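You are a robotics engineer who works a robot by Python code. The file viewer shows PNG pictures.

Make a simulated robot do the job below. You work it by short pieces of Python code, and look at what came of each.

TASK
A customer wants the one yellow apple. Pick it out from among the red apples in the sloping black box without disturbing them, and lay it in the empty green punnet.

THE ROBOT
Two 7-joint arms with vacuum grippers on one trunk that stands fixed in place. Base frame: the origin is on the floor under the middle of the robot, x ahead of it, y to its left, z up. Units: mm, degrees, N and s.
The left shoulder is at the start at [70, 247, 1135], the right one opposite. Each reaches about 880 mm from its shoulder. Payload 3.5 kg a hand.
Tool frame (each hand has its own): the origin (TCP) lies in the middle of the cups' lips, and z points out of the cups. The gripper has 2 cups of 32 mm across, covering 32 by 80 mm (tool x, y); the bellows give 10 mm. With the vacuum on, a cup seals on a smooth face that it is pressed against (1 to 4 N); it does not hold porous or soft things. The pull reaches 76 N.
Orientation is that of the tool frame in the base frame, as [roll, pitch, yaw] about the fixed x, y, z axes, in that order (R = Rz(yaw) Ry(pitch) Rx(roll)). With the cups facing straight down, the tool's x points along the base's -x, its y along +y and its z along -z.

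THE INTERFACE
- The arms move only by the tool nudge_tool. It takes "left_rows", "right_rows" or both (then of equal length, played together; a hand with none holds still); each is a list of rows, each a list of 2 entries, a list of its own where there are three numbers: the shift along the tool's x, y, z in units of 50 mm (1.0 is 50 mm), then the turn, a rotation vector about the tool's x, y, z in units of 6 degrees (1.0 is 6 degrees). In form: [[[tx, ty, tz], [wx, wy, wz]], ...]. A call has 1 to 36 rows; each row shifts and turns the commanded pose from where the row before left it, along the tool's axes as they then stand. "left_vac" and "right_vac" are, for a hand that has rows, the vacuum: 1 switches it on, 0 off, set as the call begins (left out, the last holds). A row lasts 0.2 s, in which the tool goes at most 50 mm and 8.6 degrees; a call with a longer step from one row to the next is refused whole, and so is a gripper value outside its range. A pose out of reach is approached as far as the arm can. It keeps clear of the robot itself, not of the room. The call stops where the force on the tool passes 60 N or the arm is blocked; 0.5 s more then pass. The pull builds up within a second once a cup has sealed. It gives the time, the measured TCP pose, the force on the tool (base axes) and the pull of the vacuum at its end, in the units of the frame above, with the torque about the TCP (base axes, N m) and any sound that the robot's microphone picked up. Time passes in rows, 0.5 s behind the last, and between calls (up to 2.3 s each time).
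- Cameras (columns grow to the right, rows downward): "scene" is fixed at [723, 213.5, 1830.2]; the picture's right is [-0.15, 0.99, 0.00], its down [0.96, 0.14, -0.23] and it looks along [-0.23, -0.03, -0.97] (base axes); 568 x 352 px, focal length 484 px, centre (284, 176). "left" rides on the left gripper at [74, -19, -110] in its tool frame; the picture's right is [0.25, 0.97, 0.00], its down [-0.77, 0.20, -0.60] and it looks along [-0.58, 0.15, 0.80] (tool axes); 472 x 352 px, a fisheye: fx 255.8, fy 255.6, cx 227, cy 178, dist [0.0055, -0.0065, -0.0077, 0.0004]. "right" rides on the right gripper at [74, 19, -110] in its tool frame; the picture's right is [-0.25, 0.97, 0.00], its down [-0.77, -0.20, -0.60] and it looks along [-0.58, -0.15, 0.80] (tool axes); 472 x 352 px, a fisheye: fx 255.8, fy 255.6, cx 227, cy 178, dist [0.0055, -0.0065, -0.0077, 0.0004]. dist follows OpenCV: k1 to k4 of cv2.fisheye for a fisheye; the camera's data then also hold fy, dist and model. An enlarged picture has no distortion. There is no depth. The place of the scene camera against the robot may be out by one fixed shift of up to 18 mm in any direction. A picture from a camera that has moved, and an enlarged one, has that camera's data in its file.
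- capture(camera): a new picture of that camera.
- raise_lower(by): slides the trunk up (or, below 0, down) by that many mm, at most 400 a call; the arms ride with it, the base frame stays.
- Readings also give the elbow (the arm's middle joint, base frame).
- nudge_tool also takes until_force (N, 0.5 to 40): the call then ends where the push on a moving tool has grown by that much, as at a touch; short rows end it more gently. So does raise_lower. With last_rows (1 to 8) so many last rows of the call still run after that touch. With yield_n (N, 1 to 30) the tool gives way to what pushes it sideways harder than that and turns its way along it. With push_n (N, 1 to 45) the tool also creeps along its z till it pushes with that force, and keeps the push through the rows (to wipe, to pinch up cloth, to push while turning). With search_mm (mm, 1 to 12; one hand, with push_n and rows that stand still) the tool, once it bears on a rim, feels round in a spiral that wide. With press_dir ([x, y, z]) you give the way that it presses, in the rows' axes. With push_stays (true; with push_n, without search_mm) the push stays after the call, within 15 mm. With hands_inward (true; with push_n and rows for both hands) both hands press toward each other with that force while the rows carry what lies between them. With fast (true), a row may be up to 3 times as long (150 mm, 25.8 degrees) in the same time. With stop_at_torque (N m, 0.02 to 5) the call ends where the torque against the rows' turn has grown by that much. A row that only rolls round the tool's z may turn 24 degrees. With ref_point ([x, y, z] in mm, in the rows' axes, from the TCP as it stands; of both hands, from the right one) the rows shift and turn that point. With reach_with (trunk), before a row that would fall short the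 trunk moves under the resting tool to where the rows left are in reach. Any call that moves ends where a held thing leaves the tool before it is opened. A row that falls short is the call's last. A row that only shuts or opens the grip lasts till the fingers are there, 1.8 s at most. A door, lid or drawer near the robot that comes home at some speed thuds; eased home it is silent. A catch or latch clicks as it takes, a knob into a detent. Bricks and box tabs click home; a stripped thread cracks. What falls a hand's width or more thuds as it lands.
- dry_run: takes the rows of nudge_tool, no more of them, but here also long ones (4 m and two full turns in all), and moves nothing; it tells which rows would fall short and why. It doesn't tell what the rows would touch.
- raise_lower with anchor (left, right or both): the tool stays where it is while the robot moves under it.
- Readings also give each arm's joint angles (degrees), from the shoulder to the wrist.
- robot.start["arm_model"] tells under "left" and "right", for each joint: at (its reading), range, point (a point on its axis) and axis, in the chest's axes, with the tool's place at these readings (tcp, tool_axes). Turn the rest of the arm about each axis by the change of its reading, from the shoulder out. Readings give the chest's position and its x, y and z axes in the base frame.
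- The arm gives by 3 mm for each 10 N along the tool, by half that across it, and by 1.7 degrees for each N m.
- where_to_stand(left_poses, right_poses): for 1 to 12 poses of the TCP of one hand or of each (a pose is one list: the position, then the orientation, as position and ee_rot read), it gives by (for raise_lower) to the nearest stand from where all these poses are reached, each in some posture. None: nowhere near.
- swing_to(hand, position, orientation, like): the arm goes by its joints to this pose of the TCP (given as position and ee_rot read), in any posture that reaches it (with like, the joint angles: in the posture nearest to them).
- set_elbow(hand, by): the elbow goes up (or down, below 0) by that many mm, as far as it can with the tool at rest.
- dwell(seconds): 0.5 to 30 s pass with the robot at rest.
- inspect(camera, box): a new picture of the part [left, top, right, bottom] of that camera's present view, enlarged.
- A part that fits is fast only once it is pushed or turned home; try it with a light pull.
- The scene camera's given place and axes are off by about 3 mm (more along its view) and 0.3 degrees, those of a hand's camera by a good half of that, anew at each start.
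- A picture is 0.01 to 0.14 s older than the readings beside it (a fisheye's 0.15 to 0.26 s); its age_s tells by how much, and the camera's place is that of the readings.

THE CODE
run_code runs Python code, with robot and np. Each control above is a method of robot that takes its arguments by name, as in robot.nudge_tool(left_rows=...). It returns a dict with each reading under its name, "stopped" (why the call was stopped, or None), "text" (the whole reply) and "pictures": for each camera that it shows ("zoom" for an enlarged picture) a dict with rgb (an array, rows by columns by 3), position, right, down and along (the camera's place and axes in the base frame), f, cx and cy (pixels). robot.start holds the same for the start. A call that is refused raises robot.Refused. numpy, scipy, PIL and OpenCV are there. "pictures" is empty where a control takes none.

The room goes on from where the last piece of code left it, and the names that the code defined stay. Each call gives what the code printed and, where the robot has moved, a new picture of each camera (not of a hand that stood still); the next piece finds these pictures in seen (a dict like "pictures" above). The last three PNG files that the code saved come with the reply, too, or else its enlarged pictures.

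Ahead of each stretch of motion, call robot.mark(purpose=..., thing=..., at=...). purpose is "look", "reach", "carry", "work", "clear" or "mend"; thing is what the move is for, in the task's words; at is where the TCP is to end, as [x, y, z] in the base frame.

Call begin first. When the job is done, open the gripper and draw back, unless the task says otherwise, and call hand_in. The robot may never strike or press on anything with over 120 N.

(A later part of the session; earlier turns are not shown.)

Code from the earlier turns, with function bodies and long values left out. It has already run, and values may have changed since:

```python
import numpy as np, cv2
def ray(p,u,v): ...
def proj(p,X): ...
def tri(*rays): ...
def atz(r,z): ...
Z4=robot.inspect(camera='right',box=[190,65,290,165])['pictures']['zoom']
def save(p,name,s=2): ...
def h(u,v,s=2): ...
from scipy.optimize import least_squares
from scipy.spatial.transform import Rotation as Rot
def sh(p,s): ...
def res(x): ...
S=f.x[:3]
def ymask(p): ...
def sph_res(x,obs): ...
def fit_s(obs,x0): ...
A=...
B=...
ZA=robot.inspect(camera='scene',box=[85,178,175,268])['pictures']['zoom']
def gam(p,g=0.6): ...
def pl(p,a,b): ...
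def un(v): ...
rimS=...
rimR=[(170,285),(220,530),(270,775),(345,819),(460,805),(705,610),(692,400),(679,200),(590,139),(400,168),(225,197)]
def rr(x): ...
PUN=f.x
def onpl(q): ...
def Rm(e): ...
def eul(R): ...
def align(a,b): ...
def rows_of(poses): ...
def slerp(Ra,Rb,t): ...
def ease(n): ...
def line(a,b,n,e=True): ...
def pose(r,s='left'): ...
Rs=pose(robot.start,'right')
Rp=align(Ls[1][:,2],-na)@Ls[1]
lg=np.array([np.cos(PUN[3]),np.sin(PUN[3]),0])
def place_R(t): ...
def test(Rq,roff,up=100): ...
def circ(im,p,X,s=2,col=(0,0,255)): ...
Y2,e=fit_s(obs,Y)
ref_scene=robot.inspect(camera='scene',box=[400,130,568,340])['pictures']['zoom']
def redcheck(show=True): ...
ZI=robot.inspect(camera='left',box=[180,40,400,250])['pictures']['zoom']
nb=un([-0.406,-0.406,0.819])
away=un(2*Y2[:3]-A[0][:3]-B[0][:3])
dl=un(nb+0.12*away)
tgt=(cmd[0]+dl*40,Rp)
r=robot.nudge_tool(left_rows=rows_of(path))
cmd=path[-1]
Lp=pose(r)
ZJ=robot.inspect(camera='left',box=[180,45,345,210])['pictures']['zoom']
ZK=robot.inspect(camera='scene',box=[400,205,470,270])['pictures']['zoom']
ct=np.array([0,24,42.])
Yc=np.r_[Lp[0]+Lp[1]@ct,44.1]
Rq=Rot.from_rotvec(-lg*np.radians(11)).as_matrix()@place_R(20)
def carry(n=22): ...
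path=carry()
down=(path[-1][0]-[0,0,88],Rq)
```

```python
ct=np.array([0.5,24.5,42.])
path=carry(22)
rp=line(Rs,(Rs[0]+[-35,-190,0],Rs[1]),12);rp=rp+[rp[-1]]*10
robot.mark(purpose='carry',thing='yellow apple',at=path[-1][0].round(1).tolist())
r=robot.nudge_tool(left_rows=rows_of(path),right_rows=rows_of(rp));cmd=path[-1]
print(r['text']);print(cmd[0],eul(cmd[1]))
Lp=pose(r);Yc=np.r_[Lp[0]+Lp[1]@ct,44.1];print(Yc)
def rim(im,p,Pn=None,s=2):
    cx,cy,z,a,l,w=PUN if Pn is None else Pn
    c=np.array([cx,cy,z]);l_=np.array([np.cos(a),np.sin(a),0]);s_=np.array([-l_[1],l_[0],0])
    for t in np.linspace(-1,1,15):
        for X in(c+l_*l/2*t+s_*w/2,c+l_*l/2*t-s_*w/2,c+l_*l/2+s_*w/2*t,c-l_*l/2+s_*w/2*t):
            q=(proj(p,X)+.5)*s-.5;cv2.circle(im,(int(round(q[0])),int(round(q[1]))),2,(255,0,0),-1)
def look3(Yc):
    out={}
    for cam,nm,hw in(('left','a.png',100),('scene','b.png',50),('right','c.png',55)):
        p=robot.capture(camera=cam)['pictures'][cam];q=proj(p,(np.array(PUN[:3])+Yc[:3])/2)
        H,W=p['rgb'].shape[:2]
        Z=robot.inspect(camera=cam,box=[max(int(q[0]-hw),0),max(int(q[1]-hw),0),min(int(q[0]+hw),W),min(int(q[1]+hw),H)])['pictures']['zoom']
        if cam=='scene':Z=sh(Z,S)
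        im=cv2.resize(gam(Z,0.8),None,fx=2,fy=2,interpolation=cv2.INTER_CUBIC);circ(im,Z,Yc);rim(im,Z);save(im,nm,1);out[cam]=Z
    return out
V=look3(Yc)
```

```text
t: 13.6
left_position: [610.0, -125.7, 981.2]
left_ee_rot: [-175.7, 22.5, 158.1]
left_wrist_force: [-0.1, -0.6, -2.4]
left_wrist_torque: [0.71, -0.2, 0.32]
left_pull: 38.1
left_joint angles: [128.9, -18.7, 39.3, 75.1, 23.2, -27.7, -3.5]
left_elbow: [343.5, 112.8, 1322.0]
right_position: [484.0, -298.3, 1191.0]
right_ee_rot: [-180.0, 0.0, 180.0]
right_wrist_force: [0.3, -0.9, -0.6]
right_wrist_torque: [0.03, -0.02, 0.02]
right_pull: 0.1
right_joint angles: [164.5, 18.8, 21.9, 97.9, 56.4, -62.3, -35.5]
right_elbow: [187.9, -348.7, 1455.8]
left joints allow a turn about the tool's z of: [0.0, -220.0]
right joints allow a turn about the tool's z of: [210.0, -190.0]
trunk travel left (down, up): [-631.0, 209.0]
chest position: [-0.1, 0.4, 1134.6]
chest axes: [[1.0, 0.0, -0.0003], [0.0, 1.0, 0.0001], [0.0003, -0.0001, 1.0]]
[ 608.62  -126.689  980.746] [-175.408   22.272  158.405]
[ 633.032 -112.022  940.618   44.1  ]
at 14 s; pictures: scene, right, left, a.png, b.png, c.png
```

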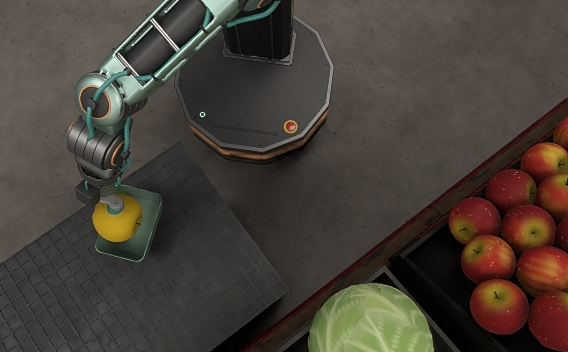

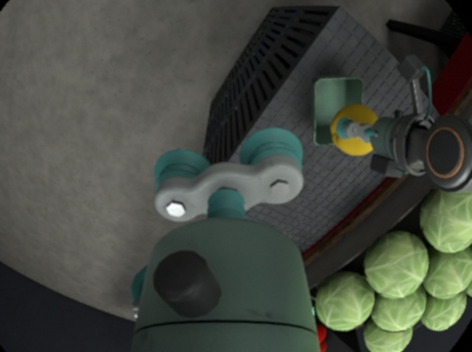

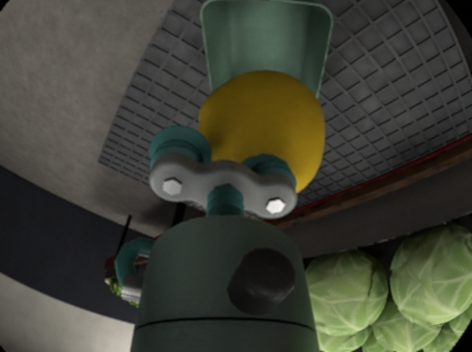

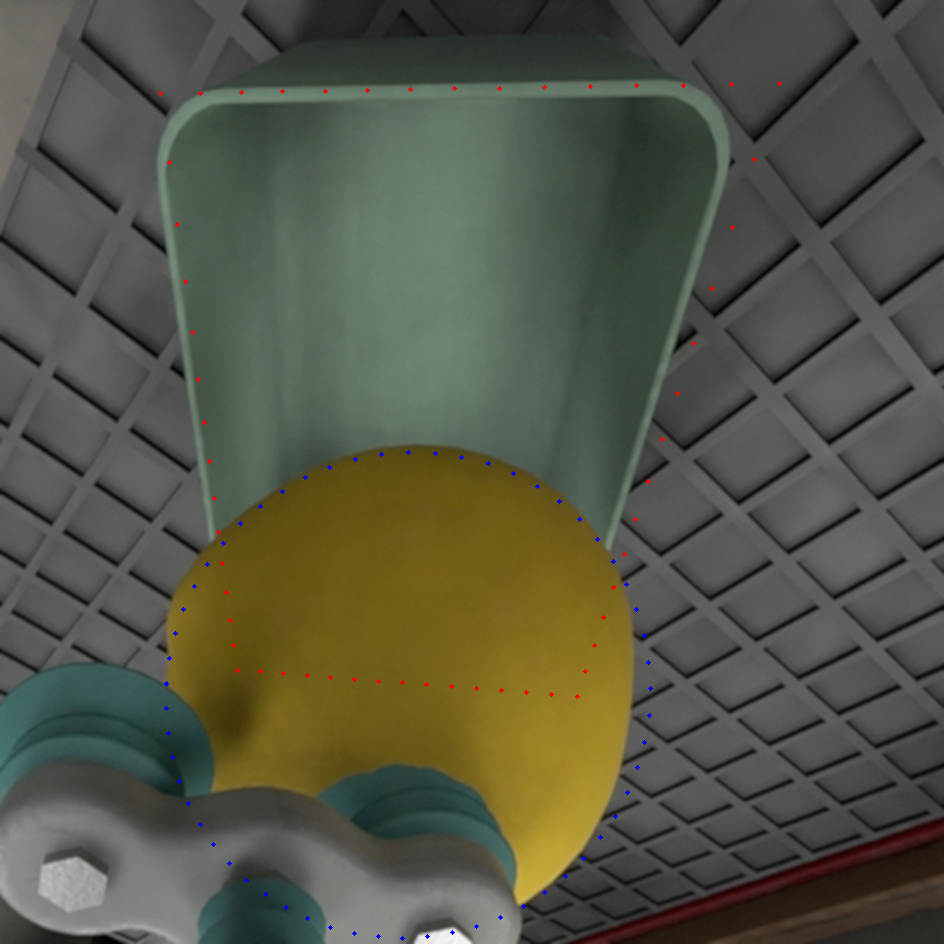

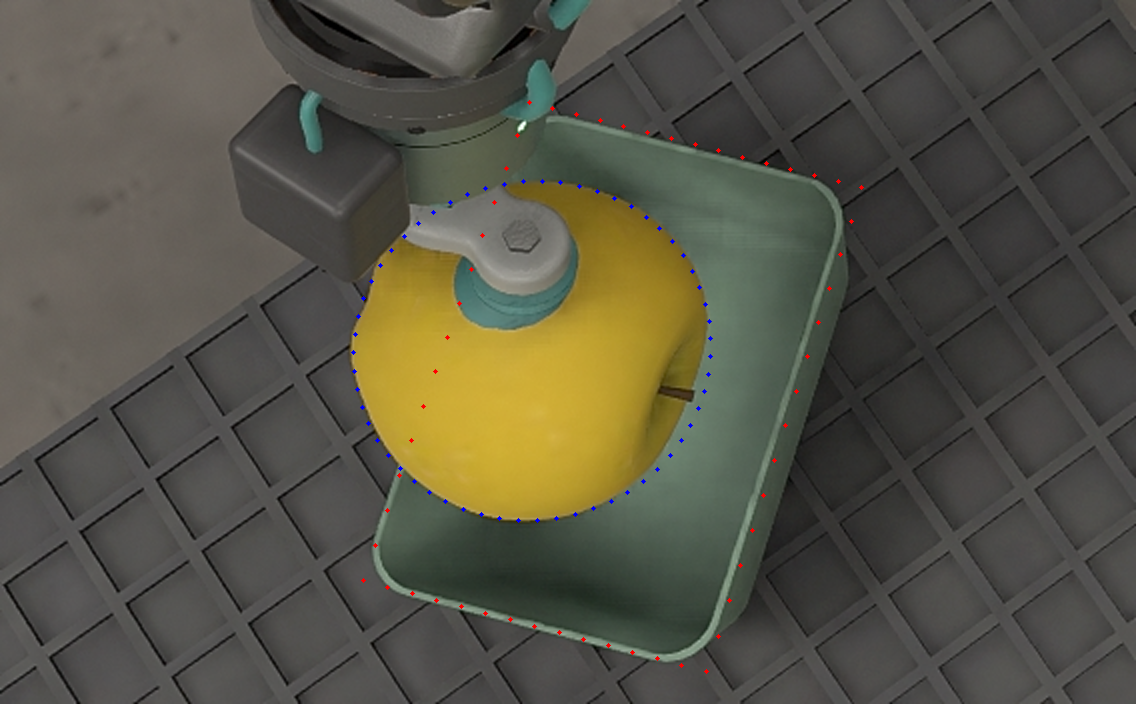

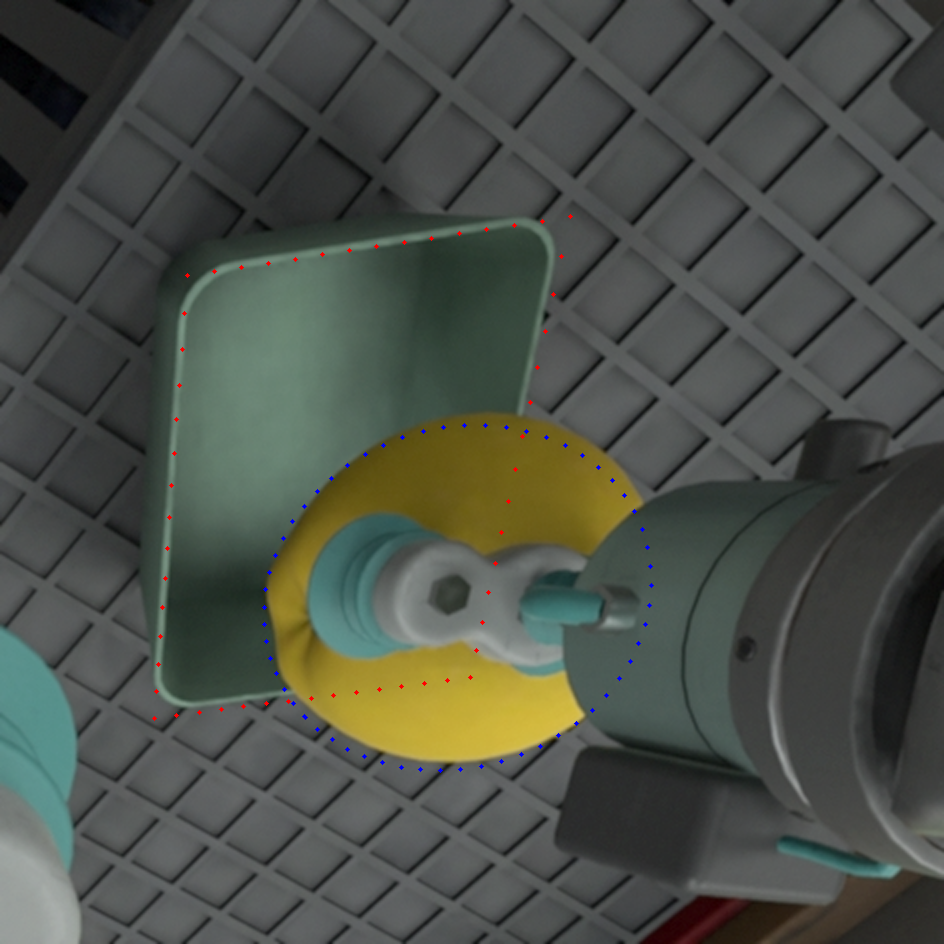

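```python
rimL=[(159,180),(184,360),(210,538),(611,548),(670,365),(727,180),(240,88),(450,83),(660,79)]
rimR2=[(178,320),(167,500),(155,665),(200,707),(285,696),(523,410),(553,270),(505,220),(370,243),(235,264)]
def rr2(x,sets):
    cx,cy,z,a,l,w=x;out=[]
    for pts,Z in sets:
        for q in pts:
            X=atz(ray(Z,*h(*q)),z)[:2]-[cx,cy]
            u=X@[np.cos(a),np.sin(a)];v=X@[-np.sin(a),np.cos(a)]
            out.append(max(abs(u)-l/2,abs(v)-w/2))
    return np.array(out)
for sets in ([(rimS,sh(ZA,S)),(rimL,V['left'])],[(rimR2,V['right']),(rimL,V['left'])],[(rimS,sh(ZA,S)),(rimR,Z4),(rimL,V['left']),(rimR2,V['right'])]):
    f=least_squares(rr2,PUN,args=(sets,));print(f.x,np.abs(f.fun).max())
PUN2=f.x;print(f.fun.round(1))
redcheck()
```

```text
[ 631.816 -115.816  866.483   -0.1    140.742  100.852] 0.6246433897420687
[ 628.455 -115.358  873.152   -0.102  138.656   98.478] 0.6393880902308453
[ 631.18  -114.007  868.949   -0.099  140.635  100.207] 2.4431247284012443
[ 0.5  0.7  0.9  0.7  0.8  0.8  0.9 -0.3 -1.1 -1.  -1.4 -0.9 -0.9 -2.3
 -2.4 -2.4 -0.5 -0.1  2.4  2.4  2.2  0.3  0.7  0.5  1.5  1.9  1.9 -2.2
 -1.7 -1.8  0.   0.1 -0.  -0.2 -0.6 -0.3 -1.  -0.9  0.4  0.6  0.8  0.4
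  0.5]
A (0, 0) 0.97; B (0, 0) 1.0; C (0, 0) 1.0; D (0, 0) 0.99; E (0, 0) 1.0; F (0, 0) 0.99; G (0, 0) 1.0;
at 14 s; pictures: b.png
```

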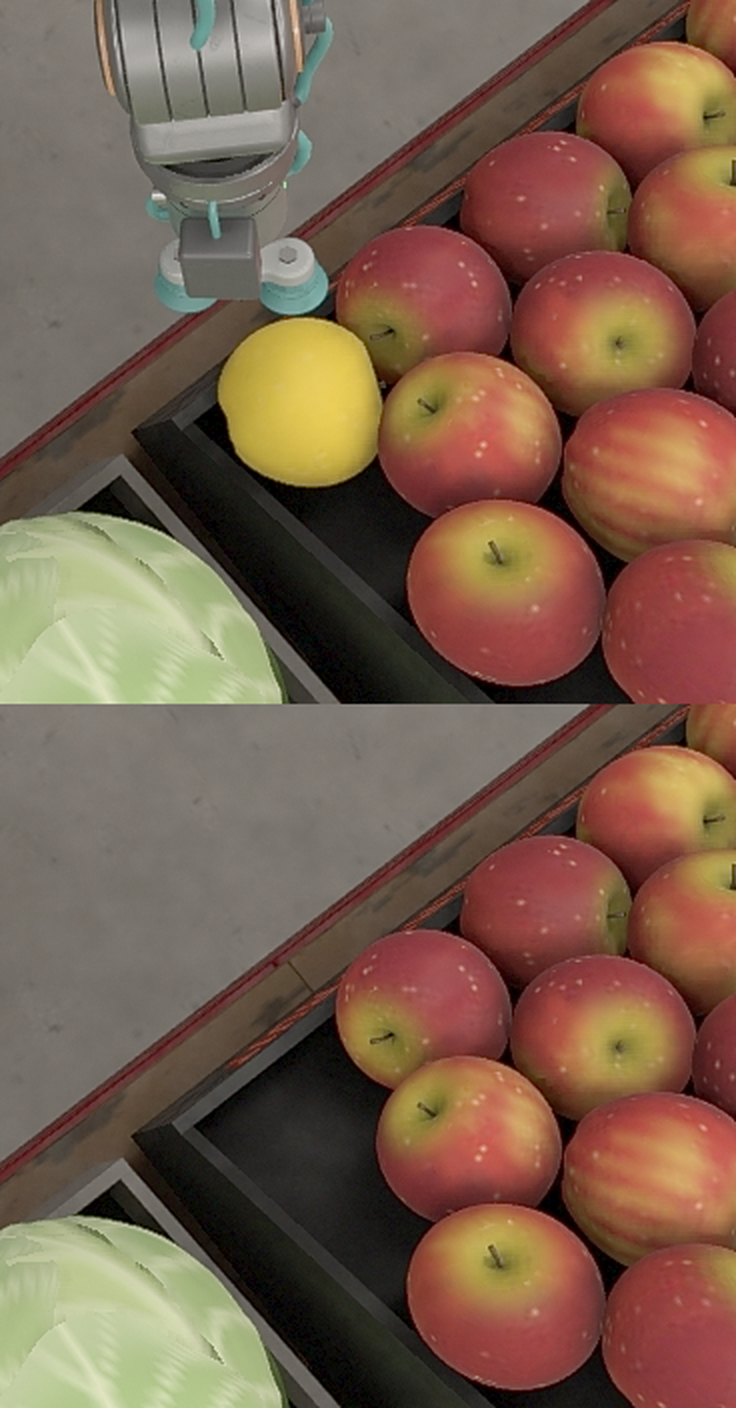

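```python
a=(cmd[0]+[-1,-2.3,-25],Rq);b=(a[0]+[0,0,-50],Rq);c=(b[0]+[0,0,-21],Rq)
path=line(cmd,a,5,False)+line(a,b,10,False)[1:]+line(b,c,14,False)[1:]
robot.mark(purpose='carry',thing='yellow apple',at=(b[0]+[0,0,-11]).round(1).tolist())
r=robot.nudge_tool(left_rows=rows_of(path),until_force=2.8)
print(r['text']);Lp=pose(r);Yc=np.r_[Lp[0]+Lp[1]@ct,44.1];print(Yc)
PUN=PUN2;V=look3(Yc)
```

```text
t: 18.7
left_position: [608.1, -128.4, 897.7]
left_ee_rot: [-175.1, 22.3, 158.5]
left_wrist_force: [0.8, 0.5, -3.0]
left_wrist_torque: [0.71, -0.25, 0.32]
left_pull: 38.1
left_joint angles: [118.3, -18.9, 40.1, 73.8, 26.7, -19.0, -7.1]
left_elbow: [374.9, 113.1, 1269.9]
right_position: [483.9, -298.3, 1191.1]
right_ee_rot: [-180.0, 0.0, 180.0]
right_wrist_force: [-0.2, -1.6, 0.3]
right_wrist_torque: [-0.02, 0.0, -0.02]
right_pull: 0.1
right_joint angles: [164.6, 18.5, 21.8, 97.6, 56.5, -62.7, -35.8]
right_elbow: [191.2, -349.0, 1455.3]
left joints allow a turn about the tool's z of: [10.0, -220.0]
trunk travel left (down, up): [-629.0, 211.0]
chest position: [-0.0, 0.2, 1132.5]
chest axes: [[1.0, 0.0, -0.0002], [0.0, 1.0, 0.0001], [0.0002, -0.0001, 1.0]]
stopped in row 23 (left hand): the force on the tool changed by as much as was asked; the commanded pose now lies on the row's line, as far along as the tool got
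[ 630.814 -114.967  856.857   44.1  ]
at 19 s; pictures: scene, left, a.png, b.png, c.png
```

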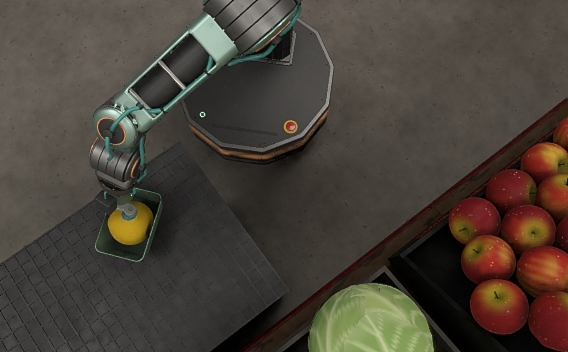

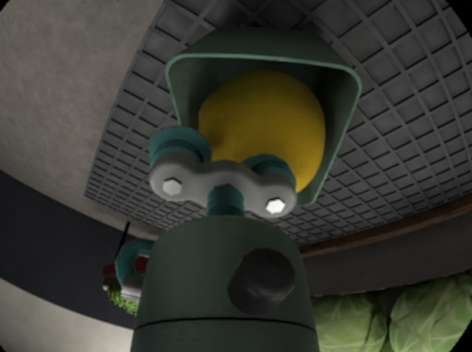

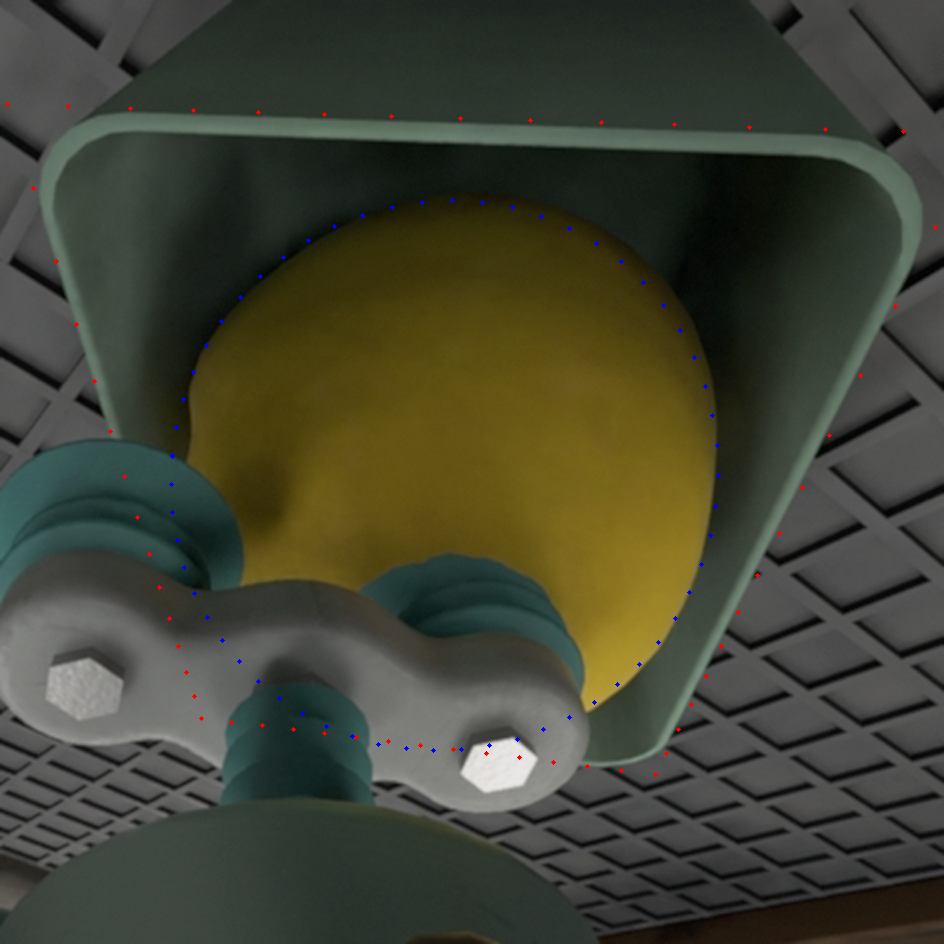

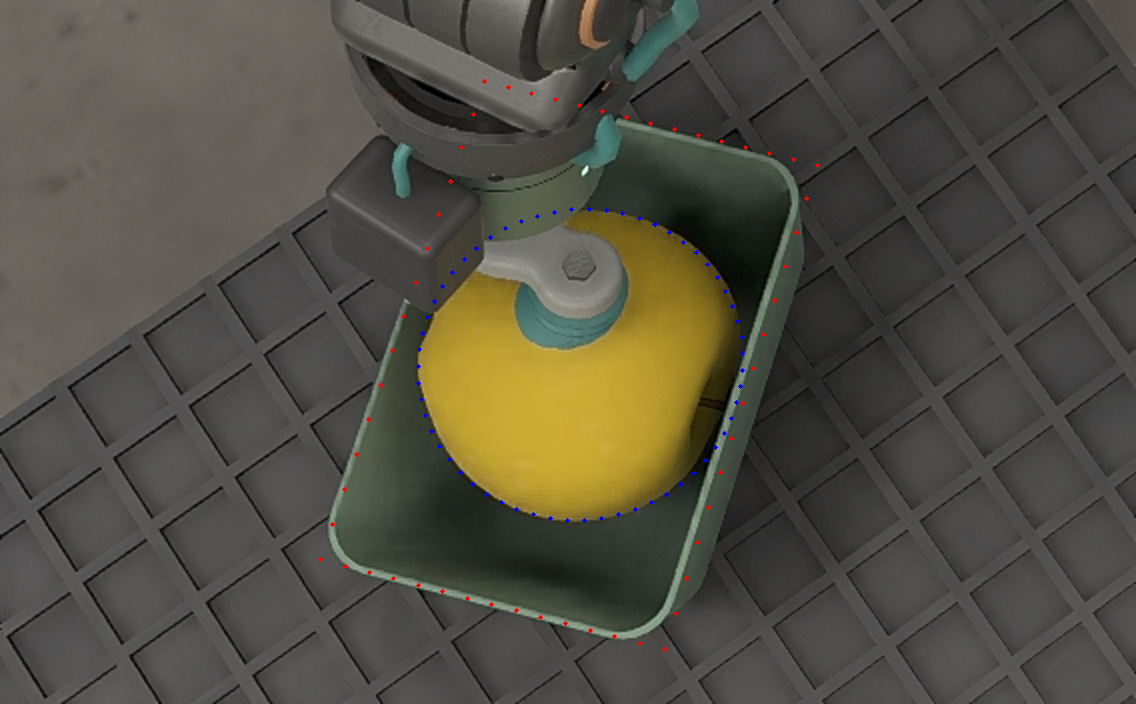

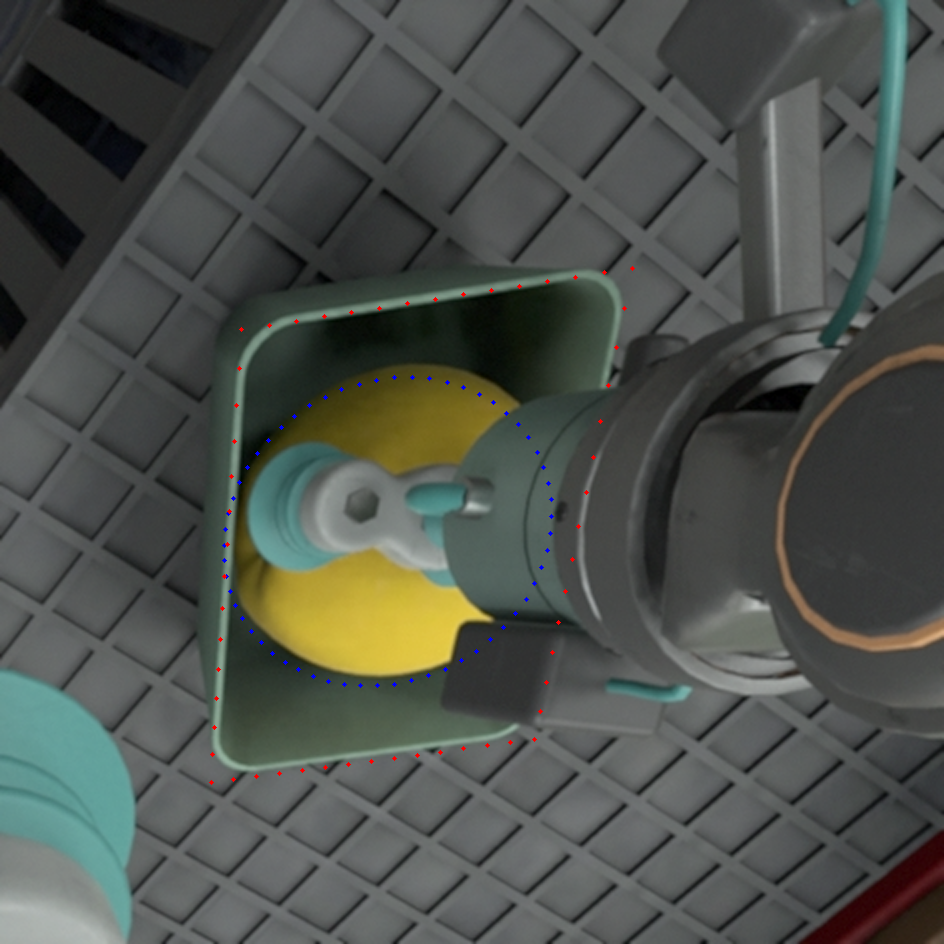

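```python
cmd=(Lp[0],Rq);t=(cmd[0]+[0,0,-1.5],Rq)
robot.mark(purpose='carry',thing='yellow apple',at=t[0].round(1).tolist())
r=robot.nudge_tool(left_rows=rows_of([cmd,t,t,t]));cmd=t
print(r['text'])
```

```text
t: 20.0
left_position: [607.6, -128.6, 897.3]
left_ee_rot: [-175.3, 22.4, 158.5]
left_wrist_force: [0.8, 0.1, -0.1]
left_mean force: [0.4, 0.09, -1.0]
left_wrist_torque: [0.71, -0.28, 0.32]
left_pull: 37.9
left_joint angles: [118.4, -19.0, 40.0, 73.9, 26.6, -18.9, -6.9]
left_elbow: [373.0, 113.3, 1268.2]
right_position: [483.8, -298.2, 1191.1]
right_ee_rot: [-180.0, 0.0, 180.0]
right_wrist_force: [0.3, -0.2, 0.4]
right_mean force: [0.1, -0.11, -0.1]
right_wrist_torque: [-0.01, 0.0, -0.03]
right_pull: 0.1
right_joint angles: [164.6, 18.5, 21.8, 97.6, 56.5, -62.7, -35.8]
right_elbow: [191.2, -349.0, 1455.3]
left joints allow a turn about the tool's z of: [10.0, -220.0]
trunk travel left (down, up): [-629.0, 211.0]
chest position: [-0.1, 0.2, 1132.6]
chest axes: [[1.0, 0.0, -0.0001], [0.0, 1.0, 0.0001], [0.0001, -0.0001, 1.0]]
at 20 s; pictures: scene
```

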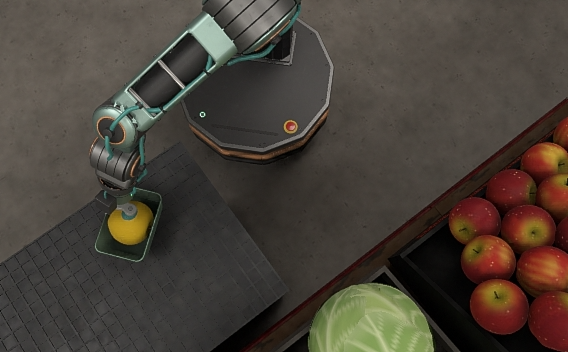

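```python
t=(cmd[0]-Rq[:,2]*140,Rq)
rows=rows_of([cmd]*4+line(cmd,t,9))
print(robot.dry_run(left_rows=rows)['text'])
robot.mark(purpose='clear',thing='yellow apple',at=t[0].round(1).tolist())
r=robot.nudge_tool(left_rows=rows,left_vac=0);cmd=t
print(r['text'])
redcheck()
Z=sh(robot.inspect(camera='scene',box=[85,178,175,268])['pictures']['zoom'],S)
im=cv2.resize(gam(Z,0.8),None,fx=2,fy=2,interpolation=cv2.INTER_CUBIC);circ(im,Z,Yc);rim(im,Z);save(im,'a.png',1)
```

```text
every row is in reach
t: 23.3
left_position: [562.7, -97.3, 1025.1]
left_ee_rot: [-175.3, 22.4, 158.5]
left_wrist_force: [0.0, -0.1, 0.8]
left_wrist_torque: [-0.02, 0.0, -0.02]
left_pull: 0.1
left_joint angles: [134.8, -9.0, 50.6, 88.6, 33.3, -23.6, -5.8]
left_elbow: [332.1, 165.4, 1363.0]
right_position: [483.7, -298.3, 1191.1]
right_ee_rot: [-180.0, 0.0, 180.0]
right_wrist_force: [-0.3, 0.0, 0.0]
right_wrist_torque: [0.06, -0.03, 0.0]
right_pull: 0.1
right_joint angles: [164.6, 18.5, 21.8, 97.6, 56.5, -62.7, -35.8]
right_elbow: [191.2, -349.0, 1455.3]
left joints allow a turn about the tool's z of: [60.0, -200.0]
trunk travel left (down, up): [-629.0, 211.0]
chest position: [-0.1, 0.2, 1132.6]
chest axes: [[1.0, 0.0, 0.0], [0.0, 1.0, 0.0001], [0.0, -0.0001, 1.0]]
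A (0, 0) 0.97; B (0, 0) 1.0; C (0, 0) 1.0; D (0, 0) 0.99; E (0, 0) 1.0; F (0, 0) 0.99; G (0, 0) 1.0;
at 23 s; pictures: scene, left, b.png, a.png
```

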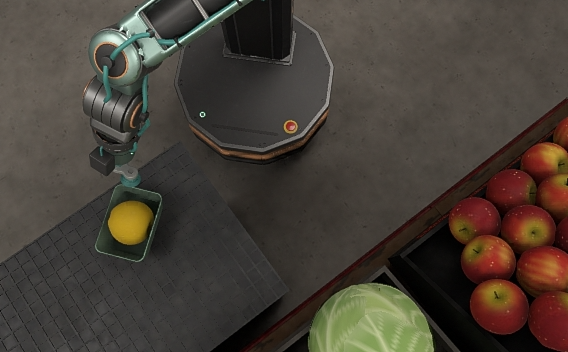

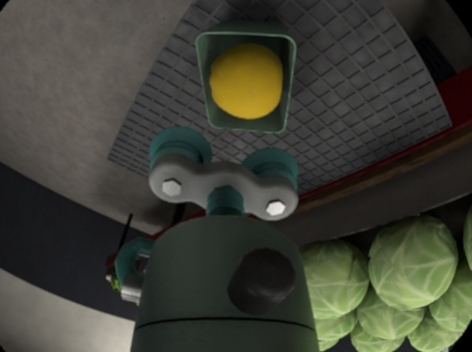

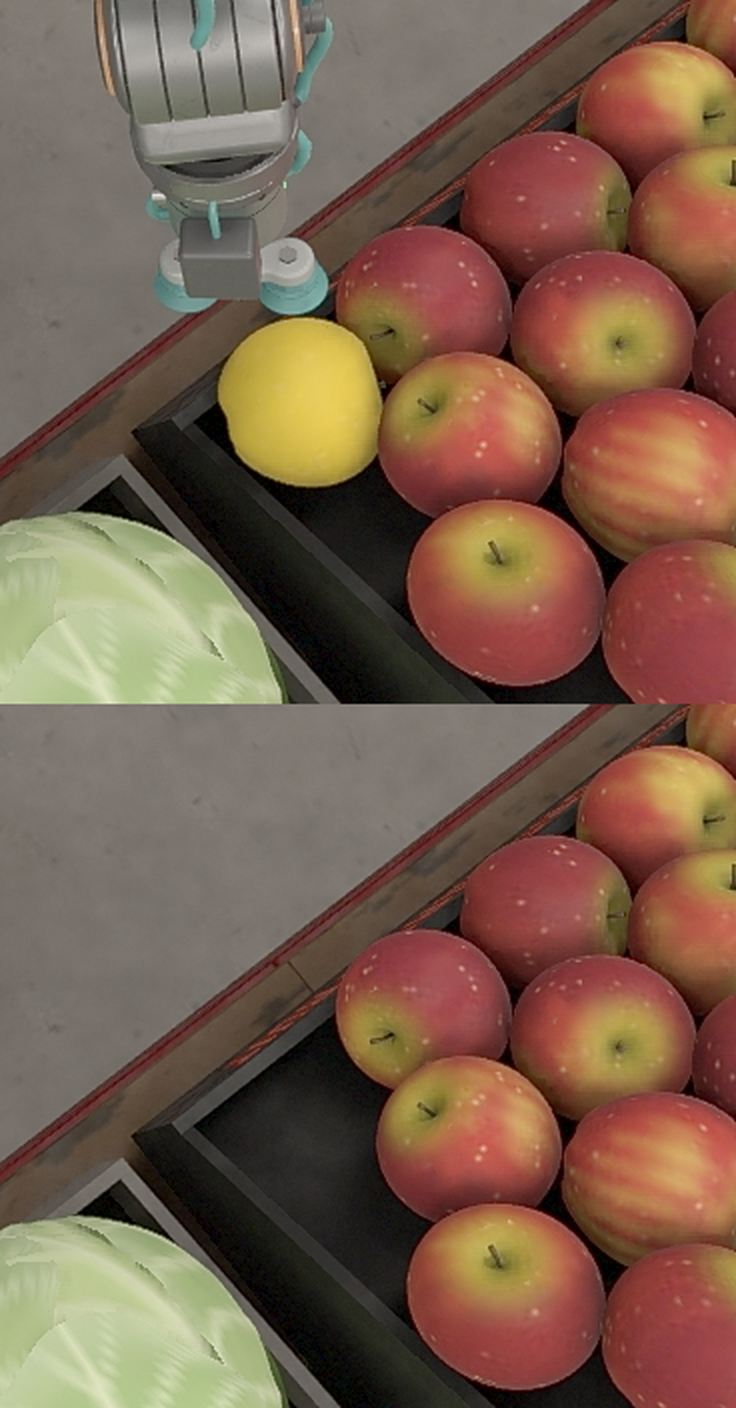

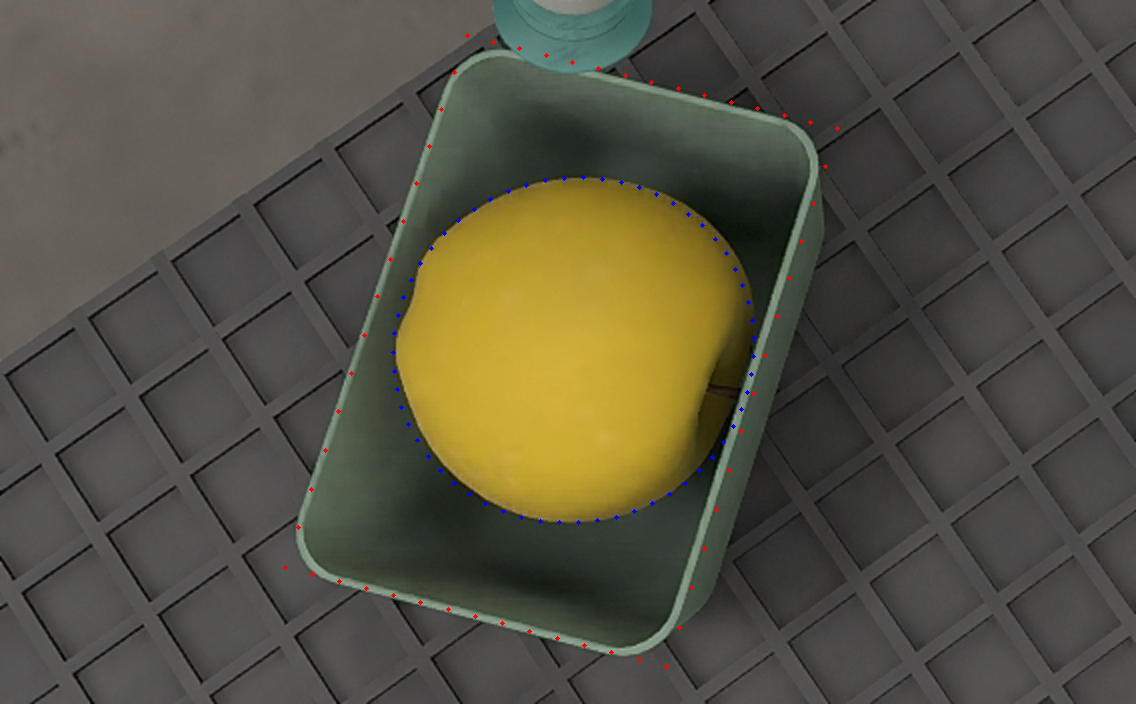

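Request:
hand_in()

```text
Handed in.
```

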